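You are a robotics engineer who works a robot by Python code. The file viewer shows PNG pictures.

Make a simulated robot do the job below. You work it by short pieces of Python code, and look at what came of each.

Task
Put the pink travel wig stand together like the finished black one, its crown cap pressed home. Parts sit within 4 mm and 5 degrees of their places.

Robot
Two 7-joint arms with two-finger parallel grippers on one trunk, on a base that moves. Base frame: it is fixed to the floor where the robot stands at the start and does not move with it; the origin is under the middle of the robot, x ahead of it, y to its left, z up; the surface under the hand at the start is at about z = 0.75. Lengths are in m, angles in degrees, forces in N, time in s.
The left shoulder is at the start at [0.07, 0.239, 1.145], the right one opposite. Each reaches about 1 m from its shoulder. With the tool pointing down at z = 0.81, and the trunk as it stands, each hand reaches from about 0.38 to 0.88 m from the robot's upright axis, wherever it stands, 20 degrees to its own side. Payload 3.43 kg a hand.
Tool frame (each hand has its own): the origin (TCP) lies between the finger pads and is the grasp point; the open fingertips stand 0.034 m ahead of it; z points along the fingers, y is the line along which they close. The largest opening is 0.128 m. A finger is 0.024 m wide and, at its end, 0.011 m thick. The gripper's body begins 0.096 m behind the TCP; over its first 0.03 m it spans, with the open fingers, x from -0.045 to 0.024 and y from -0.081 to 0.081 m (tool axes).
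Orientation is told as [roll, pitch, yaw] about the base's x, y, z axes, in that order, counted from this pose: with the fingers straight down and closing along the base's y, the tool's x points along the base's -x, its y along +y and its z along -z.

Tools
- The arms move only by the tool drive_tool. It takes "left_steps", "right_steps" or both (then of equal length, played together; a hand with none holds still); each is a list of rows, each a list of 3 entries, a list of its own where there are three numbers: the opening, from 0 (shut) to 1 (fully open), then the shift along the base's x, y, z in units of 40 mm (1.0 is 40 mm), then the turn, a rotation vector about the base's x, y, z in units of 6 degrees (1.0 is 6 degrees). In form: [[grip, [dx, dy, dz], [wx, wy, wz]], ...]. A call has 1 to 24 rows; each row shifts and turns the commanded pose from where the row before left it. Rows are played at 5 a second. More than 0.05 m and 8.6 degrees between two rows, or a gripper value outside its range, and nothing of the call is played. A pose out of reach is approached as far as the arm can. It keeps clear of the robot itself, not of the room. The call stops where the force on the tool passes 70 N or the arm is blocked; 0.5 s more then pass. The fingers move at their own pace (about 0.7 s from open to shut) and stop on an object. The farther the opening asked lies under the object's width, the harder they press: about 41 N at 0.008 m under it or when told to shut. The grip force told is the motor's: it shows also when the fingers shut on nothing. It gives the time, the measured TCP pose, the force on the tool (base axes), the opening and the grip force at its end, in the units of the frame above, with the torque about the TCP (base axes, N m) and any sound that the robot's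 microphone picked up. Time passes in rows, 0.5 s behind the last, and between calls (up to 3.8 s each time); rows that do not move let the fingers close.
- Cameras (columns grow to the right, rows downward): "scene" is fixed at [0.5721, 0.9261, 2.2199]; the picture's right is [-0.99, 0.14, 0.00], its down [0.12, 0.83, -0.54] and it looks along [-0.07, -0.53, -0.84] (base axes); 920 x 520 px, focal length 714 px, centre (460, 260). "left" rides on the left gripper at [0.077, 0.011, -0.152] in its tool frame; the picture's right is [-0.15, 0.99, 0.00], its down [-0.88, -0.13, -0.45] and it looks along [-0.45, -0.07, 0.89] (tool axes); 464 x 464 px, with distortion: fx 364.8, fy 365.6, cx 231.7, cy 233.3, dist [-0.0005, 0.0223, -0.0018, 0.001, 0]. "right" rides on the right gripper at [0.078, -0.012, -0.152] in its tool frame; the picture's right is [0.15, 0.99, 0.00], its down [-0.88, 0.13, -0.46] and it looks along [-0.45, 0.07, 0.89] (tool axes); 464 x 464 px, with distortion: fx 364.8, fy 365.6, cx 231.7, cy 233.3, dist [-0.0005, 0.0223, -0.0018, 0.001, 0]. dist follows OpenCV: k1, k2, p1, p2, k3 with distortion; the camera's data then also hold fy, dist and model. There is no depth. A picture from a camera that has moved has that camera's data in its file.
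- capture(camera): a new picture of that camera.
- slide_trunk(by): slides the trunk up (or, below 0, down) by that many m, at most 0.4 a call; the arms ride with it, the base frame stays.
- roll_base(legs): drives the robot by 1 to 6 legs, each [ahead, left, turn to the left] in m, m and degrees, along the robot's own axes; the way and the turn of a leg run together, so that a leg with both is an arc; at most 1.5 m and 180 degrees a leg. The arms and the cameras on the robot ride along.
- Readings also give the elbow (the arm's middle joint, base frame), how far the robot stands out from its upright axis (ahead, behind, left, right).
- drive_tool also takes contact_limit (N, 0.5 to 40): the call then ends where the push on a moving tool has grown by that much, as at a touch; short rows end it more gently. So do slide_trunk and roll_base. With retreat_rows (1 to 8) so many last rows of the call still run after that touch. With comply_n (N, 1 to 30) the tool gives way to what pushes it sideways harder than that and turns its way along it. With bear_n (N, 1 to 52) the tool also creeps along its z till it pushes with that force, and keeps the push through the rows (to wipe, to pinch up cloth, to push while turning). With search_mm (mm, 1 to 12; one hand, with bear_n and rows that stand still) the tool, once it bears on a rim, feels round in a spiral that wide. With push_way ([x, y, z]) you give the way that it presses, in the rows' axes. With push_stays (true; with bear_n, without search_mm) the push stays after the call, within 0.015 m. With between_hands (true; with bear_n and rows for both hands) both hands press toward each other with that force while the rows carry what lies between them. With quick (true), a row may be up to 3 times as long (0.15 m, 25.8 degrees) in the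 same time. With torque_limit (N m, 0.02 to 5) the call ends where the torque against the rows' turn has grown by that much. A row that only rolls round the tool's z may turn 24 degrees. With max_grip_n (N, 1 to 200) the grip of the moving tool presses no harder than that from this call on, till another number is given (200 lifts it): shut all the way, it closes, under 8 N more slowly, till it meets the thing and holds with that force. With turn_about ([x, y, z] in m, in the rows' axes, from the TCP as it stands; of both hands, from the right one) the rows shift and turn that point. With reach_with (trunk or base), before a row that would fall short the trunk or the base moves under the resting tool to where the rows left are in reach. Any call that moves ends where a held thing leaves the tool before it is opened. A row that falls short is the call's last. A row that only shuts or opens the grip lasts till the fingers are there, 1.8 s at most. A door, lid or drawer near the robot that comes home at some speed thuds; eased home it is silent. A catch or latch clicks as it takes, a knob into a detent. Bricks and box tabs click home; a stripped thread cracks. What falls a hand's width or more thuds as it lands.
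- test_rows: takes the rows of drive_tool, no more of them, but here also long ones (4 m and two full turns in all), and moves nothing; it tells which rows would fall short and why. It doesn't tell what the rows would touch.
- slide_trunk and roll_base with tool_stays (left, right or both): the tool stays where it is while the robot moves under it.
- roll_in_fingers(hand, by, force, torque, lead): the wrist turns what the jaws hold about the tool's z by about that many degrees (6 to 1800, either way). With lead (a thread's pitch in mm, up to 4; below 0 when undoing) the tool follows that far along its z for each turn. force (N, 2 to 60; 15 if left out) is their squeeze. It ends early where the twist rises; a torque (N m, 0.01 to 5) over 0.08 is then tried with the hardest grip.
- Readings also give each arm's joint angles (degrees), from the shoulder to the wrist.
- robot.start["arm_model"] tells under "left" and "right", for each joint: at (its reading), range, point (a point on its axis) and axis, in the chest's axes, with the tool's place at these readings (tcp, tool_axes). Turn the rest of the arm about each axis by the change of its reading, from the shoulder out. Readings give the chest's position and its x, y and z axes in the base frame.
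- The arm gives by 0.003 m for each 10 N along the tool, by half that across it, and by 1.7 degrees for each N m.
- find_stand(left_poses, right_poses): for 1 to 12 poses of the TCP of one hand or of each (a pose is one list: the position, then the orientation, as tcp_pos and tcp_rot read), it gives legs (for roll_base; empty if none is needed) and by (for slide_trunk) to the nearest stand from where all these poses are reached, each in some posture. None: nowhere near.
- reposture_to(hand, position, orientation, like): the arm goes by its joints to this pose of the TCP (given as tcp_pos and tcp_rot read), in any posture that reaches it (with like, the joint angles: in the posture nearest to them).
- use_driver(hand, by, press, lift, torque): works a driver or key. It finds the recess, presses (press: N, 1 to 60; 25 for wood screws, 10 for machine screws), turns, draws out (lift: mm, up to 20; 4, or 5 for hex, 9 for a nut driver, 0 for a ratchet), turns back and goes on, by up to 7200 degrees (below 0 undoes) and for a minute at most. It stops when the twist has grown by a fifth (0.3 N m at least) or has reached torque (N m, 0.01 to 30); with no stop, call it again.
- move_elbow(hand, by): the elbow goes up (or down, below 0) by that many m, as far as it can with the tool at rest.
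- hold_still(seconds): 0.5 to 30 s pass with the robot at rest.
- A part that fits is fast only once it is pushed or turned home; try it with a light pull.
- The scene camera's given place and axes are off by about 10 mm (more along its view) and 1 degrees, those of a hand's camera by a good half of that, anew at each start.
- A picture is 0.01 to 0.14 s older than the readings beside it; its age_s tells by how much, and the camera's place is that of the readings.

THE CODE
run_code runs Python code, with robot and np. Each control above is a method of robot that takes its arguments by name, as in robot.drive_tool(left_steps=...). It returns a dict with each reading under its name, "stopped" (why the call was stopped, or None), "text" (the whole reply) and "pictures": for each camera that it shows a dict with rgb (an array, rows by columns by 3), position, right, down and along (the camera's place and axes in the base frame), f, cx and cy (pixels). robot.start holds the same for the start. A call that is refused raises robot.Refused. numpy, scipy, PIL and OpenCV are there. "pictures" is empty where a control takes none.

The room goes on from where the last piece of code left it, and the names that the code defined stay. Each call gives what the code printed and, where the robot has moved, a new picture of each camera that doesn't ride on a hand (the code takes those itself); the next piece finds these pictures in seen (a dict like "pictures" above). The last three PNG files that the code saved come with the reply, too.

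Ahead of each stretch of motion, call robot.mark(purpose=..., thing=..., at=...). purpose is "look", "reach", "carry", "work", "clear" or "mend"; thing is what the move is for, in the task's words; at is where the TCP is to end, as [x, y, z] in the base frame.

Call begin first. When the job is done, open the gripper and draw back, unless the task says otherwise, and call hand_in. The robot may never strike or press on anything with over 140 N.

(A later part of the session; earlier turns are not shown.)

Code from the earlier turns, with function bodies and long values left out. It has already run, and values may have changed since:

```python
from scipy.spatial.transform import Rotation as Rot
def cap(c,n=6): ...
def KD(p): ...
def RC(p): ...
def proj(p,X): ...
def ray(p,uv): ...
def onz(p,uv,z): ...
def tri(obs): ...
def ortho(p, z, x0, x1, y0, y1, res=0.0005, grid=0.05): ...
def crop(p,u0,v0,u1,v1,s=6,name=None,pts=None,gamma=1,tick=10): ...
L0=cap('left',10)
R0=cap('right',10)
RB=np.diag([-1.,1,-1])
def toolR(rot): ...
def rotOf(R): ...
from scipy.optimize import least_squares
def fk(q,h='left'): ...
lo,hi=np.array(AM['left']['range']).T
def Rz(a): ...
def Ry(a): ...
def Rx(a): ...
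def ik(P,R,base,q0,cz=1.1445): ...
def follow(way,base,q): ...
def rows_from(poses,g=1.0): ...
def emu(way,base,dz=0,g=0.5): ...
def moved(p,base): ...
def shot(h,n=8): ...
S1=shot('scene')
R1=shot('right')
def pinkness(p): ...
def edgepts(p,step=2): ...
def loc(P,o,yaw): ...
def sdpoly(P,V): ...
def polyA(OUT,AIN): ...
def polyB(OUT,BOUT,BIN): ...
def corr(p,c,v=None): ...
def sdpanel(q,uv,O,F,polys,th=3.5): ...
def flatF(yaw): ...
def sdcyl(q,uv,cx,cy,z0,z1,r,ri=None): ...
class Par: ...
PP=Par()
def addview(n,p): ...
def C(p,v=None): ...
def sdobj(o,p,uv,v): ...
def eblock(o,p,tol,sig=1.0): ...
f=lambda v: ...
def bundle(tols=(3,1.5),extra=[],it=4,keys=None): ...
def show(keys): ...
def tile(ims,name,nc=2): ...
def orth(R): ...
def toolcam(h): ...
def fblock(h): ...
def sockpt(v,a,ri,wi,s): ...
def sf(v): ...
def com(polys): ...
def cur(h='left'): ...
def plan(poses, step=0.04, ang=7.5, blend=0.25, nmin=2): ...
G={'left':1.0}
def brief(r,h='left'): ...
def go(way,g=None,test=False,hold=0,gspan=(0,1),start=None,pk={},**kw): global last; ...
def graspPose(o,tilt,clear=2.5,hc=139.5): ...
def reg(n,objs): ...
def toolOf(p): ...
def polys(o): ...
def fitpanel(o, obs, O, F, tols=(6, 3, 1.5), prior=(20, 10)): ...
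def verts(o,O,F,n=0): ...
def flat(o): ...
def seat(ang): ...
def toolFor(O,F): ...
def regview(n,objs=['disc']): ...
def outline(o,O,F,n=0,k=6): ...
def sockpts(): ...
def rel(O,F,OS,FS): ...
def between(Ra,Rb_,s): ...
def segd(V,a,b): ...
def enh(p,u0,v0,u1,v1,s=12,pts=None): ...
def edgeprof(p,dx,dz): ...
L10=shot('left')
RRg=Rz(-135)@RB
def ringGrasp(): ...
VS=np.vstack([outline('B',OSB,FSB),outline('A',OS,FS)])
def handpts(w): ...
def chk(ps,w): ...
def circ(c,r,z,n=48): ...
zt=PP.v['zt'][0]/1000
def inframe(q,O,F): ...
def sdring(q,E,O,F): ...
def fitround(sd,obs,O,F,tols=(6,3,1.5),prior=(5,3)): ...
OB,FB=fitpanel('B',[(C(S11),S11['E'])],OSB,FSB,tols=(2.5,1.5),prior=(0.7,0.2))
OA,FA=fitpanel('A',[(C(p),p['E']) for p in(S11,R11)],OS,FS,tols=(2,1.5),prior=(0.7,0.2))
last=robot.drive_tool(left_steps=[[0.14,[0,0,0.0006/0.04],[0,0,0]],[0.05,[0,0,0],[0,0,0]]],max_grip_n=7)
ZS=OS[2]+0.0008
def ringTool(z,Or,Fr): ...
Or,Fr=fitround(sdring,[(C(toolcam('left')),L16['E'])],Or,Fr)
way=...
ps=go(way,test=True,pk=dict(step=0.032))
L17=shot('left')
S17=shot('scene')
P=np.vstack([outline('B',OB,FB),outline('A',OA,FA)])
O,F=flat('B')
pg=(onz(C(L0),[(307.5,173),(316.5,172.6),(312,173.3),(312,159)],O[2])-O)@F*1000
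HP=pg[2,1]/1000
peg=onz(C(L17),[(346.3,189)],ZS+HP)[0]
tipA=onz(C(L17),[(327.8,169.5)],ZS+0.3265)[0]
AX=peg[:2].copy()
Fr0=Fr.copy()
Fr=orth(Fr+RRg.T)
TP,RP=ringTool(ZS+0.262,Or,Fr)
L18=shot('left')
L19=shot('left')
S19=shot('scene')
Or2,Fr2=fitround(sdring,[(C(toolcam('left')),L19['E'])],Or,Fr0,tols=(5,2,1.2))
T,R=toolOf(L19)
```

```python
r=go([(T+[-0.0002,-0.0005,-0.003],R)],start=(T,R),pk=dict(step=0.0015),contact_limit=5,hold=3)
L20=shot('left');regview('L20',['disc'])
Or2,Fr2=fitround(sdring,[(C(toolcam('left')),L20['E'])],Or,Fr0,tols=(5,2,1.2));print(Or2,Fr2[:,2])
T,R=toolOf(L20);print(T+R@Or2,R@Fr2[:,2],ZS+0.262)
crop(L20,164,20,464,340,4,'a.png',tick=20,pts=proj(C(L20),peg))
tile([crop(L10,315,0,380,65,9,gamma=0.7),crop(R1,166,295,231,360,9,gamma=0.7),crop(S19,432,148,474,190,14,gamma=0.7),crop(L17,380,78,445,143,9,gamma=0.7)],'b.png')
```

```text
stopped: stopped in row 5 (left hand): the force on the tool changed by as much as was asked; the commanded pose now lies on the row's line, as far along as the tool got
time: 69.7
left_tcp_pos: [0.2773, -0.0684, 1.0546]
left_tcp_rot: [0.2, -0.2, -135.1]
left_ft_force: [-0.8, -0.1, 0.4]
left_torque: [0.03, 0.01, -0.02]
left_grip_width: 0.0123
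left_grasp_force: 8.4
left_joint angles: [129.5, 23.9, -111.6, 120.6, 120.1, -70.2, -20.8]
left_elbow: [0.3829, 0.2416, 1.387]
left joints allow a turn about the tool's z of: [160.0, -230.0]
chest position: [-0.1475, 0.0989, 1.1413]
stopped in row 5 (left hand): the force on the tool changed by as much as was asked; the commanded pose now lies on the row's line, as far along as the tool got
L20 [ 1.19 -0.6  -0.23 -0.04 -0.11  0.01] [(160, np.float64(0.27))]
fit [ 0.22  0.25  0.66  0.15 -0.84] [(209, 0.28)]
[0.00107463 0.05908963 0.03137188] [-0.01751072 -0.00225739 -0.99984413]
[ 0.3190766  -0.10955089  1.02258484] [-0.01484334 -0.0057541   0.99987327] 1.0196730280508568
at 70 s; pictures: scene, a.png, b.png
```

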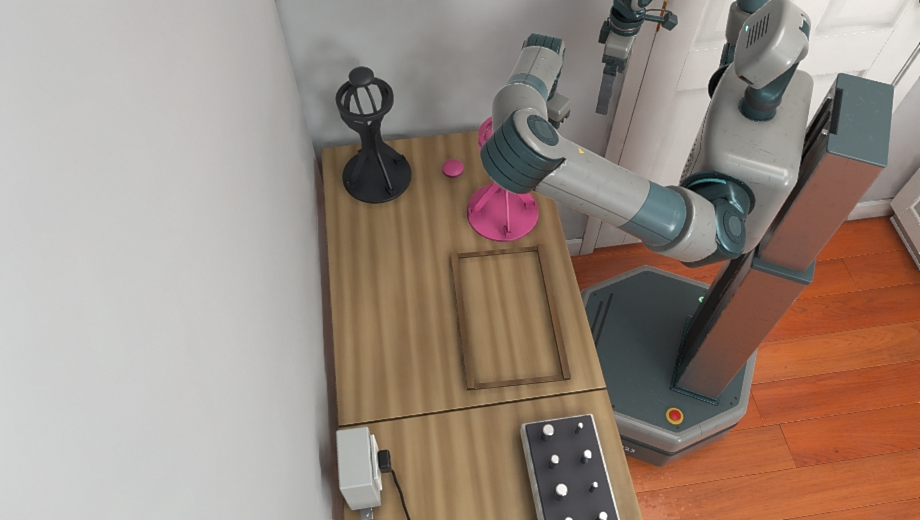

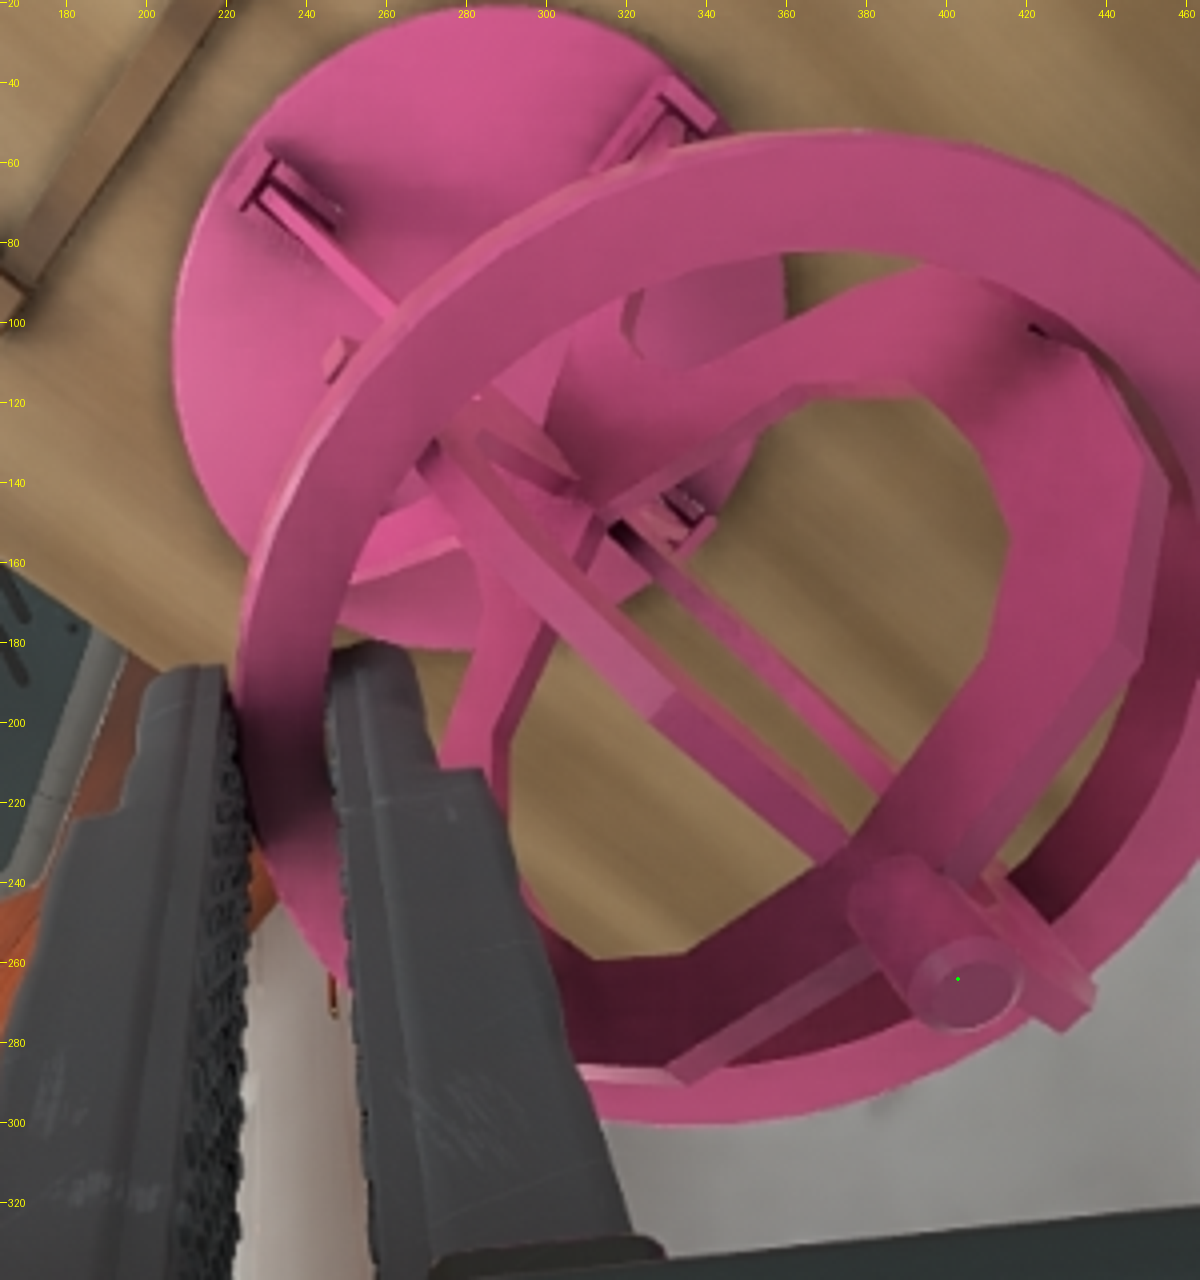

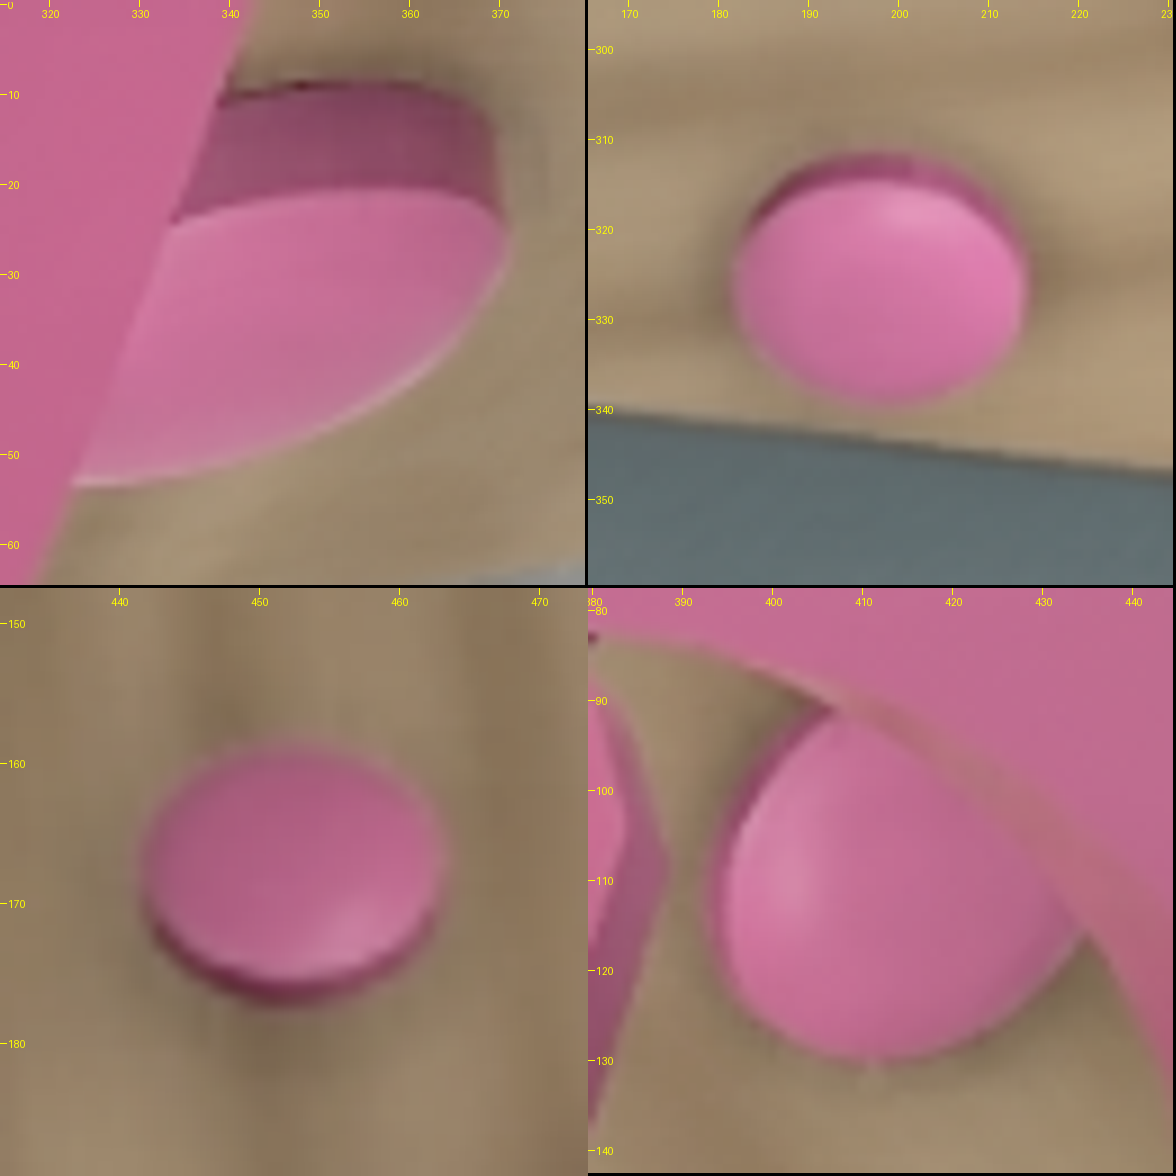

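```python
def sdcapP(q,E,r,h1,h2):
    d=ray(q,E);best=None
    prof=[(0,r),(h1/2,r)]+[(h1+(h2-h1)*np.sin(a),r*np.cos(a)) for a in np.radians([0,10,20,30,40,50,60,70,80])]
    for z,rr in prof:
        t=(z-q['position'][2])/d[:,2];P=q['position'][:2]+d[:,:2]*t[:,None]
        s=(np.linalg.norm(P,axis=1)-rr)/np.abs(t)*q['f'];best=s if best is None else np.minimum(best,s)
    return best
regview('L10',['disc'])
x=np.array([418,-264,26.5,13,23.])
for tol in(6,3,1.5):
    f1=lambda p,E,x:sdcapP(inframe(C(p),np.array([x[0]/1000,x[1]/1000,zt]),np.eye(3)),E,*x[2:]/1000)
    sel=[(p,p['E'][np.abs(f1(p,p['E'],x))<tol]) for p in(R0,R1,S1,S19,L10,L17)]
    x=least_squares(lambda x:np.concatenate([f1(p,E,x) for p,E in sel if len(E)]),x,loss='soft_l1',f_scale=0.4).x
print(x,[(len(E),f1(p,E,x).std().round(2)) for p,E in sel]);CAP=x/1000
print('wall',onz(C(S19),[(575,255),(600,251),(850,220),(890,215)],0).round(3).tolist())
# left park pose
T,R=cur()
RK=Rz(-115)@Ry(-55)@RB;TK=np.array([0.37,0.09,1.09])
tc=C(toolcam('left'));print(proj(tc,(np.array([peg,peg-[0,0,0.08],peg+[0,0,0.04]])-TK)@RK),TK+RK@tc['position'])
wayL=[(T+[0,0,0.05],R),(T+[0.01,0.07,0.07],between(R,RK,0.25)),(TK,RK)]
ps=go(wayL,0.19,test=True,pk=dict(step=0.03));VS=np.vstack([VS,circ(AX,0.066,1.035),circ(AX,0.054,1.035),peg]);chk(ps,0.024)
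def ikh(P,R,base,q0,h,cz=1.142,wl=0.3):
    Rb=Rz(base[2]);Pc=Rb.T@(np.array(P)-[base[0],base[1],cz]);Rc=Rb.T@R
    def f(q):
        p,r,_=fk(q,h)
        return np.r_[(p-Pc)*1000,Rot.from_matrix(r@Rc.T).as_rotvec()*300,(q-q0)*0.02,((2*q-lo-hi)/(hi-lo))**3*wl]
    s=least_squares(f,np.clip(q0,lo+.1,hi-.1),bounds=(lo,hi),max_nfev=60)
    return s.x,np.linalg.norm(s.fun[:6]),fk(s.x,h)[2]@Rb.T+[base[0],base[1],cz]
RCg=Rz(-10)@RB;TC=np.r_[CAP[:2],0.785]
wayR=[(np.array([0.36,-0.275,1.04]),RCg),(np.r_[TC[:2]+[0.004,-0.008],0.97],RCg),(TC+[0,0,0.05],RCg)]
psR=plan([cur('right')]+wayR,step=0.035)
print(len(psR),robot.test_rows(right_steps=rows_from(psR,0.6))['text'])
for wl in(0,0.3):
    q=np.array(last['right_joint angles']);base=last['robot x, y, heading']
    for P_,R_ in psR:
        q,e,pts=ikh(P_,R_,base,q,'right',wl=wl);V=P_+handpts(0.09)@R_.T
        print(P_.round(3),'hand %.3f fore %.3f'%(np.linalg.norm(V[:,None]-VS[None],axis=2).min(),segd(VS,pts[3],pts[5])),q.round(),pts[3].round(3))
```

```text
L10 [ 0.03  0.86 -0.04  0.04  0.08  0.06] [(59, np.float64(0.24))]
[ 421.59280121 -264.78599002   27.59075322    7.18062488   17.88829493] [(59, np.float64(0.18)), (43, np.float64(0.26)), (28, np.float64(0.24)), (28, np.float64(0.26)), (45, np.float64(0.5)), (37, np.float64(0.31))]
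wall [[-0.045, -0.407, 0.0], [-0.14, -0.41, 0.0], [-1.11, -0.405, 0.0], [-1.27, -0.405, 0.0]]
[[288.89890314 261.22767371]
 [278.3964013  184.53353945]
 [294.40027123 301.26104106]] [0.45076279 0.24030587 1.11439824]
11 rows: every row is in reach
[ 0.276 -0.068  1.054] stand 0.005 fore 0.201 upper 0.391 [ 128.   24. -112.  120.  119.  -71.  -21.] [0.38 0.24 1.39]
[ 0.276 -0.068  1.069] stand 0.005 fore 0.216 upper 0.393 [ 129.   25. -110.  119.  121.  -72.  -22.] [0.38 0.24 1.39]
[ 0.277 -0.062  1.095] stand 0.017 fore 0.241 upper 0.399 [ 130.   27. -108.  118.  123.  -75.  -23.] [0.38 0.26 1.39]
[ 0.28  -0.044  1.11 ] stand 0.023 fore 0.262 upper 0.408 [ 131.   31. -106.  120.  124.  -75.  -23.] [0.38 0.3  1.39]
[ 0.284 -0.017  1.118] stand 0.042 fore 0.283 upper 0.417 [ 130.   39. -105.  123.  125.  -74.  -24.] [0.39 0.35 1.37]
[0.293 0.006 1.12 ] stand 0.054 fore 0.302 upper 0.423 [ 129.   46. -104.  125.  126.  -72.  -25.] [0.39 0.4  1.34]
[0.306 0.022 1.116] stand 0.061 fore 0.317 upper 0.427 [ 127.   53. -103.  126.  126.  -69.  -28.] [0.39 0.44 1.31]
[0.32  0.037 1.11 ] stand 0.069 fore 0.330 upper 0.428 [ 124.   60. -102.  126.  127.  -67.  -31.] [0.38 0.48 1.28]
[0.334 0.052 1.105] stand 0.078 fore 0.347 upper 0.429 [ 120.   66. -101.  126.  129.  -64.  -36.] [0.37 0.51 1.24]
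[0.349 0.067 1.099] stand 0.089 fore 0.360 upper 0.429 [ 117.   72. -101.  125.  132.  -61.  -41.] [0.35 0.54 1.21]
[0.363 0.082 1.093] stand 0.104 fore 0.374 upper 0.429 [ 113.   77. -100.  124.  136.  -58.  -48.] [0.34 0.57 1.19]
[0.37 0.09 1.09] stand 0.112 fore 0.382 upper 0.429 [ 111.   79. -100.  123.  139.  -57.  -51.] [0.33 0.58 1.18]
18 every row is in reach
[ 0.078 -0.18   1.094] hand 0.139 fore 0.336 [ 169.   14. -144.  138.  -26.   44. -127.] [-0.162 -0.268  1.55 ]
[ 0.094 -0.185  1.091] hand 0.125 fore 0.326 [ 167.   13. -145.  136.  -27.   44. -128.] [-0.147 -0.272  1.547]
[ 0.125 -0.196  1.085] hand 0.098 fore 0.306 [ 163.   12. -145.  131.  -28.   45. -131.] [-0.119 -0.281  1.539]
[ 0.156 -0.206  1.079] hand 0.072 fore 0.288 [ 159.   12. -145.  127.  -30.   46. -134.] [-0.092 -0.29   1.528]
[ 0.187 -0.217  1.073] hand 0.049 fore 0.271 [ 155.   11. -145.  121.  -31.   47. -137.] [-0.067 -0.298  1.516]
[ 0.218 -0.227  1.067] hand 0.031 fore 0.257 [ 151.   10. -145.  116.  -32.   49. -140.] [-0.043 -0.306  1.502]
[ 0.249 -0.238  1.061] hand 0.022 fore 0.247 [ 147.    9. -145.  111.  -33.   51. -143.] [-0.02  -0.313  1.487]
[ 0.28  -0.248  1.055] hand 0.021 fore 0.241 [ 144.    9. -145.  105.  -34.   53. -146.] [ 0.003 -0.319  1.471]
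[ 0.311 -0.259  1.049] hand 0.025 fore 0.240 [ 140.    8. -144.   98.  -34.   56. -150.] [ 0.025 -0.324  1.452]
[ 0.342 -0.268  1.042] hand 0.037 fore 0.240 [ 136.    7. -143.   92.  -34.   58. -154.] [ 0.047 -0.326  1.433]
[ 0.369 -0.273  1.027] hand 0.050 fore 0.235 [ 132.    5. -143.   86.  -35.   59. -156.] [ 0.07  -0.325  1.411]
[ 0.393 -0.274  1.005] hand 0.062 fore 0.225 [ 128.    3. -143.   81.  -35.   60. -157.] [ 0.092 -0.322  1.388]
[ 0.413 -0.273  0.98 ] hand 0.064 fore 0.214 [ 124.    1. -144.   77.  -35.   59. -158.] [ 0.112 -0.317  1.365]
[ 0.423 -0.272  0.951] hand 0.058 fore 0.198 [ 121.   -0. -144.   75.  -36.   58. -158.] [ 0.127 -0.315  1.344]
[ 0.424 -0.27   0.918] hand 0.057 fore 0.173 [ 119.   -1. -145.   75.  -37.   55. -157.] [ 0.137 -0.315  1.327]
[ 0.423 -0.268  0.885] hand 0.059 fore 0.151 [ 116.   -1. -146.   76.  -38.   52. -156.] [ 0.146 -0.314  1.309]
[ 0.422 -0.266  0.852] hand 0.063 fore 0.132 [ 113.   -2. -147.   75.  -40.   49. -155.] [ 0.154 -0.316  1.288]
[ 0.422 -0.265  0.835] hand 0.063 fore 0.124 [ 112.   -2. -147.   75.  -41.   48. -154.] [ 0.158 -0.317  1.276]
[ 0.078 -0.18   1.094] hand 0.139 fore 0.336 [ 168.   15. -143.  138.  -27.   45. -125.] [-0.161 -0.277  1.547]
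[ 0.094 -0.185  1.091] hand 0.125 fore 0.326 [ 165.   15. -142.  136.  -30.   46. -124.] [-0.146 -0.29   1.541]
[ 0.125 -0.196  1.085] hand 0.098 fore 0.306 [ 160.   16. -142.  131.  -33.   47. -125.] [-0.118 -0.307  1.528]
[ 0.156 -0.206  1.079] hand 0.072 fore 0.288 [ 156.   16. -141.  126.  -36.   49. -127.] [-0.091 -0.322  1.514]
[ 0.187 -0.217  1.073] hand 0.049 fore 0.271 [ 151.   16. -140.  121.  -39.   52. -129.] [-0.067 -0.336  1.498]
[ 0.218 -0.227  1.067] hand 0.031 fore 0.257 [ 147.   16. -138.  116.  -41.   54. -131.] [-0.043 -0.348  1.48 ]
[ 0.249 -0.238  1.061] hand 0.022 fore 0.247 [ 143.   15. -137.  111.  -43.   57. -134.] [-0.02  -0.358  1.461]
[ 0.28  -0.248  1.055] hand 0.021 fore 0.241 [ 138.   15. -135.  105.  -44.   60. -137.] [ 1.000e-03 -3.660e-01  1.441e+00]
[ 0.311 -0.259  1.049] hand 0.025 fore 0.240 [ 134.   14. -133.   98.  -46.   63. -141.] [ 0.023 -0.372  1.42 ]
[ 0.342 -0.268  1.042] hand 0.037 fore 0.240 [ 130.   13. -132.   92.  -47.   65. -145.] [ 0.044 -0.374  1.398]
[ 0.369 -0.273  1.027] hand 0.050 fore 0.235 [ 126.   12. -130.   86.  -49.   67. -147.] [ 0.066 -0.374  1.375]
[ 0.393 -0.274  1.005] hand 0.062 fore 0.225 [ 122.   10. -129.   81.  -51.   67. -148.] [ 0.088 -0.37   1.351]
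[ 0.413 -0.273  0.98 ] hand 0.064 fore 0.214 [ 118.    8. -129.   77.  -52.   68. -148.] [ 0.107 -0.366  1.326]
[ 0.423 -0.272  0.951] hand 0.058 fore 0.198 [ 114.    7. -128.   75.  -54.   67. -148.] [ 0.12  -0.365  1.303]
[ 0.424 -0.27   0.918] hand 0.057 fore 0.173 [ 112.    7. -128.   75.  -57.   65. -147.] [ 0.127 -0.368  1.282]
[ 0.423 -0.268  0.885] hand 0.059 fore 0.151 [ 109.    7. -128.   76.  -60.   63. -145.] [ 0.133 -0.37   1.261]
[ 0.422 -0.266  0.852] hand 0.063 fore 0.132 [ 106.    7. -129.   75.  -62.   61. -144.] [ 0.139 -0.372  1.239]
[ 0.422 -0.265  0.835] hand 0.063 fore 0.125 [ 104.    7. -128.   75.  -64.   60. -143.] [ 0.141 -0.374  1.226]
at 70 s; pictures: scene
```

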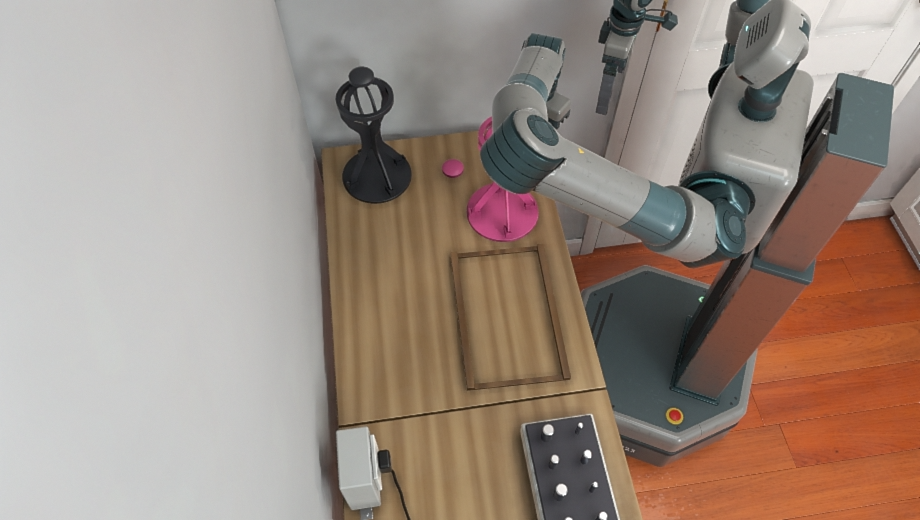

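```python
DY=0.135
T,R=cur()
RK=Rz(-104)@Ry(-52)@RB;TK=np.array([0.275,0.10,1.085])
print(proj(tc,(np.array([peg,peg-[0,0,0.08],peg+[0,0,0.04],peg+[0.066,0,-0.078],peg+[-0.066,0,-0.078],peg+[-0.027,0,0]])-TK)@RK).round(),TK+RK@tc['position'])
RCg=Rz(-15)@RB
base=[-0.149,0.0986+DY,-29.9]
Tr,Rr=cur('right')
wayR=[(np.array([0.25,-0.245,1.10]),RCg),(np.array([0.415,-0.27,1.03]),RCg),(TC+[0,0,0.045],RCg),(TC,RCg),(np.r_[TC[:2],1.08],RCg),(np.array([0.38,-0.20,1.155]),Rz(-30)@RB),(np.r_[peg[:2],1.15],Rz(-45)@RB)]
psR=plan([(Tr+[0,DY,0],Rr)]+wayR,step=0.05)
print(robot.test_rows(right_steps=rows_from([(Tr+[0,DY,0],Rr)]+wayR,0.6))['text'])
for wl in(0,0.3):
    q=np.array(last['right_joint angles'])
    for P_,R_ in psR:
        q,e,pts=ikh(P_,R_,base,q,'right',wl=wl);V=P_+handpts(0.09)@R_.T
        print(P_.round(3),'hand %.3f fore %.3f'%(np.linalg.norm(V[:,None]-VS[None],axis=2).min(),segd(VS,pts[3],pts[5])),q.round(),pts[3].round(3))
```

```text
[[349. 269.]
 [336. 190.]
 [357. 311.]
 [408. 178.]
 [272. 204.]
 [321. 273.]] [0.32523384 0.26148909 1.11828051]
every row is in reach
[ 0.078 -0.045  1.094] hand 0.165 fore 0.335 [ 169.   14. -144.  138.  -26.   44. -127.] [-0.162 -0.133  1.55 ]
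[ 0.094 -0.063  1.094] hand 0.144 fore 0.323 [ 167.   15. -146.  135.  -28.   46. -130.] [-0.153 -0.147  1.545]
[ 0.125 -0.1    1.095] hand 0.105 fore 0.303 [ 162.   18. -147.  129.  -33.   50. -133.] [-0.137 -0.184  1.527]
[ 0.157 -0.136  1.097] hand 0.070 fore 0.287 [ 157.   21. -147.  122.  -37.   54. -137.] [-0.122 -0.216  1.507]
[ 0.188 -0.173  1.098] hand 0.045 fore 0.277 [ 153.   23. -147.  115.  -39.   58. -143.] [-0.105 -0.239  1.489]
[ 0.219 -0.209  1.099] hand 0.036 fore 0.276 [ 149.   23. -147.  107.  -40.   62. -150.] [-0.087 -0.255  1.471]
[ 0.254 -0.237  1.094] hand 0.031 fore 0.273 [ 144.   22. -146.   99.  -40.   65. -155.] [-0.06  -0.264  1.452]
[ 0.295 -0.252  1.081] hand 0.023 fore 0.262 [ 138.   20. -145.   91.  -40.   66. -159.] [-0.024 -0.265  1.431]
[ 0.338 -0.258  1.063] hand 0.028 fore 0.251 [ 133.   17. -144.   82.  -40.   67. -161.] [ 0.017 -0.259  1.405]
[ 0.381 -0.265  1.043] hand 0.051 fore 0.246 [ 127.   13. -143.   72.  -39.   69. -164.] [ 0.056 -0.251  1.374]
[ 0.408 -0.268  1.013] hand 0.070 fore 0.228 [ 122.   11. -143.   66.  -39.   69. -165.] [ 0.084 -0.246  1.344]
[ 0.417 -0.268  0.97 ] hand 0.063 fore 0.199 [ 118.   10. -144.   65.  -40.   66. -165.] [ 0.099 -0.247  1.319]
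[ 0.419 -0.267  0.922] hand 0.057 fore 0.169 [ 114.    9. -145.   65.  -41.   62. -164.] [ 0.11  -0.25   1.294]
[ 0.42  -0.266  0.874] hand 0.056 fore 0.138 [ 110.    9. -146.   65.  -42.   58. -164.] [ 0.121 -0.251  1.266]
[ 0.421 -0.265  0.828] hand 0.057 fore 0.112 [ 106.    8. -146.   63.  -43.   55. -163.] [ 0.131 -0.251  1.236]
[ 0.422 -0.265  0.814] hand 0.061 fore 0.106 [ 105.    8. -147.   63.  -43.   54. -163.] [ 0.134 -0.25   1.226]
[ 0.422 -0.265  0.84 ] hand 0.055 fore 0.119 [ 107.    8. -146.   64.  -43.   56. -163.] [ 0.129 -0.25   1.244]
[ 0.422 -0.265  0.888] hand 0.056 fore 0.147 [ 111.    9. -145.   65.  -42.   60. -164.] [ 0.119 -0.249  1.274]
[ 0.422 -0.265  0.936] hand 0.057 fore 0.176 [ 115.    9. -144.   64.  -41.   64. -164.] [ 0.109 -0.247  1.3  ]
[ 0.422 -0.265  0.984] hand 0.073 fore 0.207 [ 118.    9. -143.   63.  -39.   68. -165.] [ 0.1   -0.242  1.323]
[ 0.421 -0.265  1.032] hand 0.077 fore 0.241 [ 121.    9. -142.   61.  -38.   73. -166.] [ 0.093 -0.236  1.343]
[ 0.416 -0.256  1.076] hand 0.070 fore 0.267 [ 125.    9. -142.   60.  -36.   77. -165.] [ 0.083 -0.227  1.365]
[ 0.403 -0.235  1.114] hand 0.067 fore 0.288 [ 129.    8. -142.   63.  -34.   78. -158.] [ 0.068 -0.216  1.394]
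[ 0.383 -0.204  1.141] hand 0.070 fore 0.300 [ 135.    8. -142.   69.  -32.   77. -149.] [ 0.048 -0.201  1.425]
[ 0.359 -0.169  1.152] hand 0.052 fore 0.299 [ 140.    7. -143.   77.  -29.   74. -140.] [ 0.028 -0.184  1.453]
[ 0.332 -0.129  1.151] hand 0.045 fore 0.290 [ 145.    6. -144.   86.  -26.   69. -130.] [ 0.008 -0.163  1.478]
[ 0.319 -0.109  1.15 ] hand 0.047 fore 0.288 [ 147.    5. -144.   90.  -24.   67. -125.] [-0.    -0.15   1.489]
[ 0.078 -0.045  1.094] hand 0.165 fore 0.335 [ 168.   15. -143.  138.  -27.   45. -125.] [-0.161 -0.142  1.547]
[ 0.094 -0.063  1.094] hand 0.144 fore 0.323 [ 165.   17. -144.  135.  -31.   47. -125.] [-0.152 -0.166  1.538]
[ 0.125 -0.1    1.095] hand 0.105 fore 0.303 [ 160.   20. -144.  129.  -36.   52. -129.] [-0.137 -0.201  1.519]
[ 0.157 -0.136  1.097] hand 0.070 fore 0.287 [ 156.   23. -144.  122.  -39.   56. -134.] [-0.122 -0.232  1.498]
[ 0.188 -0.173  1.098] hand 0.045 fore 0.277 [ 151.   25. -143.  115.  -42.   61. -139.] [-0.107 -0.258  1.476]
[ 0.219 -0.209  1.099] hand 0.036 fore 0.276 [ 146.   27. -141.  107.  -45.   66. -145.] [-0.09  -0.279  1.453]
[ 0.254 -0.237  1.094] hand 0.031 fore 0.273 [ 140.   27. -139.   99.  -46.   69. -150.] [-0.064 -0.291  1.43 ]
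[ 0.295 -0.252  1.081] hand 0.023 fore 0.262 [ 135.   24. -137.   91.  -48.   71. -153.] [-0.029 -0.294  1.406]
[ 0.338 -0.258  1.063] hand 0.028 fore 0.251 [ 128.   21. -135.   82.  -49.   72. -155.] [ 0.011 -0.289  1.379]
[ 0.381 -0.265  1.043] hand 0.051 fore 0.245 [ 122.   17. -132.   72.  -49.   75. -158.] [ 0.05  -0.28   1.348]
[ 0.408 -0.268  1.013] hand 0.070 fore 0.227 [ 117.   15. -131.   66.  -51.   75. -160.] [ 0.077 -0.274  1.318]
[ 0.417 -0.268  0.97 ] hand 0.063 fore 0.198 [ 113.   15. -130.   65.  -53.   72. -159.] [ 0.09  -0.277  1.29 ]
[ 0.419 -0.267  0.922] hand 0.057 fore 0.169 [ 109.   15. -130.   65.  -56.   69. -158.] [ 0.097 -0.282  1.262]
[ 0.42  -0.266  0.874] hand 0.056 fore 0.138 [ 105.   14. -130.   65.  -59.   66. -157.] [ 0.105 -0.284  1.232]
[ 0.421 -0.265  0.828] hand 0.057 fore 0.113 [ 101.   14. -130.   63.  -62.   63. -156.] [ 0.112 -0.284  1.2  ]
[ 0.422 -0.265  0.814] hand 0.061 fore 0.107 [  99.   14. -129.   63.  -63.   63. -156.] [ 0.114 -0.285  1.188]
[ 0.422 -0.265  0.84 ] hand 0.055 fore 0.119 [ 101.   15. -127.   64.  -63.   66. -155.] [ 0.109 -0.288  1.202]
[ 0.422 -0.265  0.888] hand 0.056 fore 0.146 [ 104.   16. -125.   65.  -63.   70. -155.] [ 0.101 -0.291  1.228]
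[ 0.422 -0.265  0.936] hand 0.057 fore 0.175 [ 107.   16. -123.   64.  -62.   74. -156.] [ 0.094 -0.29   1.251]
[ 0.422 -0.265  0.984] hand 0.073 fore 0.205 [ 110.   16. -121.   63.  -61.   78. -156.] [ 0.088 -0.287  1.273]
[ 0.421 -0.265  1.032] hand 0.077 fore 0.237 [ 113.   16. -119.   61.  -60.   83. -157.] [ 0.085 -0.281  1.292]
[ 0.416 -0.256  1.076] hand 0.070 fore 0.263 [ 116.   16. -117.   60.  -59.   87. -155.] [ 0.078 -0.275  1.314]
[ 0.403 -0.235  1.114] hand 0.067 fore 0.283 [ 120.   16. -116.   63.  -57.   89. -148.] [ 0.067 -0.27   1.339]
[ 0.383 -0.204  1.141] hand 0.070 fore 0.296 [ 124.   17. -116.   69.  -55.   89. -136.] [ 0.051 -0.267  1.364]
[ 0.359 -0.169  1.152] hand 0.052 fore 0.298 [ 127.   17. -116.   77.  -53.   87. -124.] [ 0.035 -0.264  1.384]
[ 0.332 -0.129  1.151] hand 0.045 fore 0.290 [ 130.   18. -116.   86.  -51.   84. -111.] [ 0.021 -0.26   1.401]
[ 0.319 -0.109  1.15 ] hand 0.047 fore 0.288 [ 131.   18. -115.   90.  -50.   83. -105.] [ 0.016 -0.257  1.409]
at 70 s; pictures: scene
```

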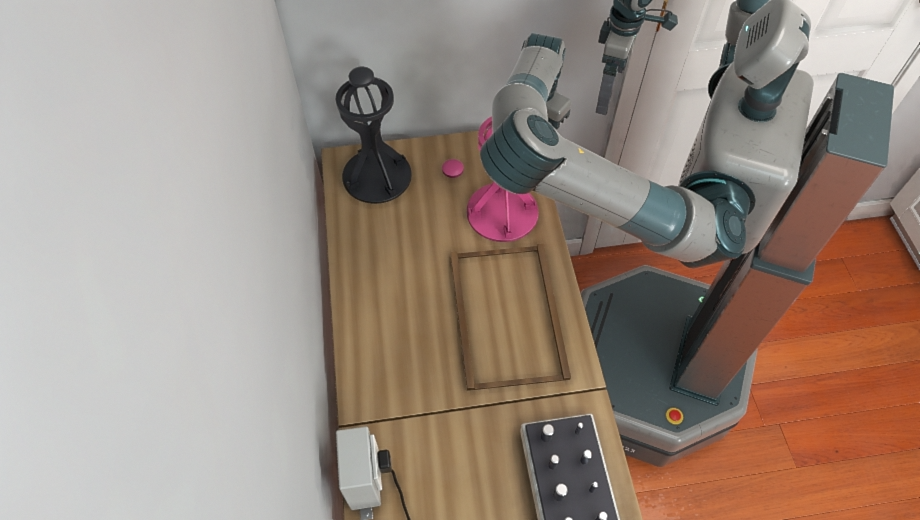

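```python
RK=Rz(-107)@Ry(-54)@RB;TK=np.array([0.275,0.10,1.085])
wayL=[(T+[-0.002,0.002,0.055],R),(T+[-0.015,0.075,0.07],between(R,RK,0.25)),(TK,RK)]
ps=go(wayL,0.19,test=True,pk=dict(step=0.03));chk(ps,0.024)
robot.mark(purpose="clear",thing="pink ring",at=TK.tolist())
last=robot.drive_tool(left_steps=[[0.19,[0,0,0],[0,0,0]]]);G['left']=0.19;print(last['stopped'],last['left_grip_width'])
assert last['left_grip_width']>0.021
go(wayL,pk=dict(step=0.03))
L21=shot('left');S21=shot('scene',12);reg('L21',[]);reg('S21',[])
rg=PP.v['ring']/1000
P=np.vstack([outline('B',OB,FB),circ(AX,0.066,ZS+0.262),circ(AX,0.066,ZS+0.275),peg])
crop(L21,240,0,464,320,4,pts=proj(C(L21),P),tick=20).save('a.png');crop(S21,320,55,560,250,5,'c.png')
crop(L21,260,130,450,300,6).rotate(180).save('b.png')
```

```text
12 rows: every row is in reach
[ 0.276 -0.068  1.054] stand 0.005 fore 0.201 upper 0.391 [ 128.   24. -112.  120.  119.  -71.  -21.] [0.38 0.24 1.39]
[ 0.276 -0.067  1.068] stand 0.004 fore 0.215 upper 0.393 [ 129.   25. -110.  119.  121.  -72.  -22.] [0.38 0.24 1.39]
[ 0.274 -0.063  1.094] stand 0.019 fore 0.241 upper 0.399 [ 130.   26. -108.  118.  123.  -75.  -23.] [0.38 0.26 1.4 ]
[ 0.271 -0.049  1.11 ] stand 0.027 fore 0.262 upper 0.406 [ 131.   30. -106.  120.  125.  -75.  -22.] [0.38 0.28 1.4 ]
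[ 0.267 -0.024  1.118] stand 0.047 fore 0.281 upper 0.415 [ 132.   36. -105.  124.  125.  -73.  -20.] [0.38 0.33 1.38]
[2.630e-01 1.000e-03 1.121e+00] stand 0.062 fore 0.300 upper 0.422 [ 132.   42. -103.  128.  125.  -71.  -19.] [0.38 0.37 1.37]
[0.263 0.02  1.119] stand 0.070 fore 0.315 upper 0.426 [ 131.   49. -102.  132.  125.  -68.  -17.] [0.38 0.42 1.34]
[0.265 0.034 1.113] stand 0.074 fore 0.324 upper 0.428 [ 129.   56. -102.  135.  124.  -64.  -17.] [0.38 0.46 1.31]
[0.267 0.049 1.107] stand 0.080 fore 0.335 upper 0.429 [ 127.   62. -101.  138.  123.  -61.  -17.] [0.37 0.5  1.28]
[0.27  0.064 1.1  ] stand 0.088 fore 0.348 upper 0.429 [ 125.   69. -101.  140.  123.  -57.  -18.] [0.35 0.53 1.24]
[0.272 0.078 1.094] stand 0.097 fore 0.359 upper 0.429 [ 122.   76. -101.  142.  123.  -53.  -20.] [0.33 0.57 1.21]
[0.274 0.093 1.088] stand 0.107 fore 0.370 upper 0.429 [ 120.   83. -102.  143.  124.  -50.  -24.] [0.3  0.6  1.18]
[0.275 0.1   1.085] stand 0.113 fore 0.377 upper 0.429 [ 118.   86. -102.  144.  125.  -48.  -26.] [0.29 0.61 1.17]
None 0.0242
stopped: None
time: 74.0
left_tcp_pos: [0.276, 0.1003, 1.0844]
left_tcp_rot: [-0.1, -53.9, -106.8]
left_ft_force: [-0.4, -0.8, 0.2]
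left_torque: [0.03, -0.04, -0.01]
left_grip_width: 0.0242
left_grasp_force: 0.0
left_joint angles: [125.7, 86.2, -108.4, 144.1, 125.6, -47.5, -25.1]
left_elbow: [0.2889, 0.6124, 1.1686]
left joints allow a turn about the tool's z of: [140.0, -200.0]
chest position: [-0.1473, 0.0996, 1.1413]
at 74 s; pictures: scene, a.png, c.png, b.png
```

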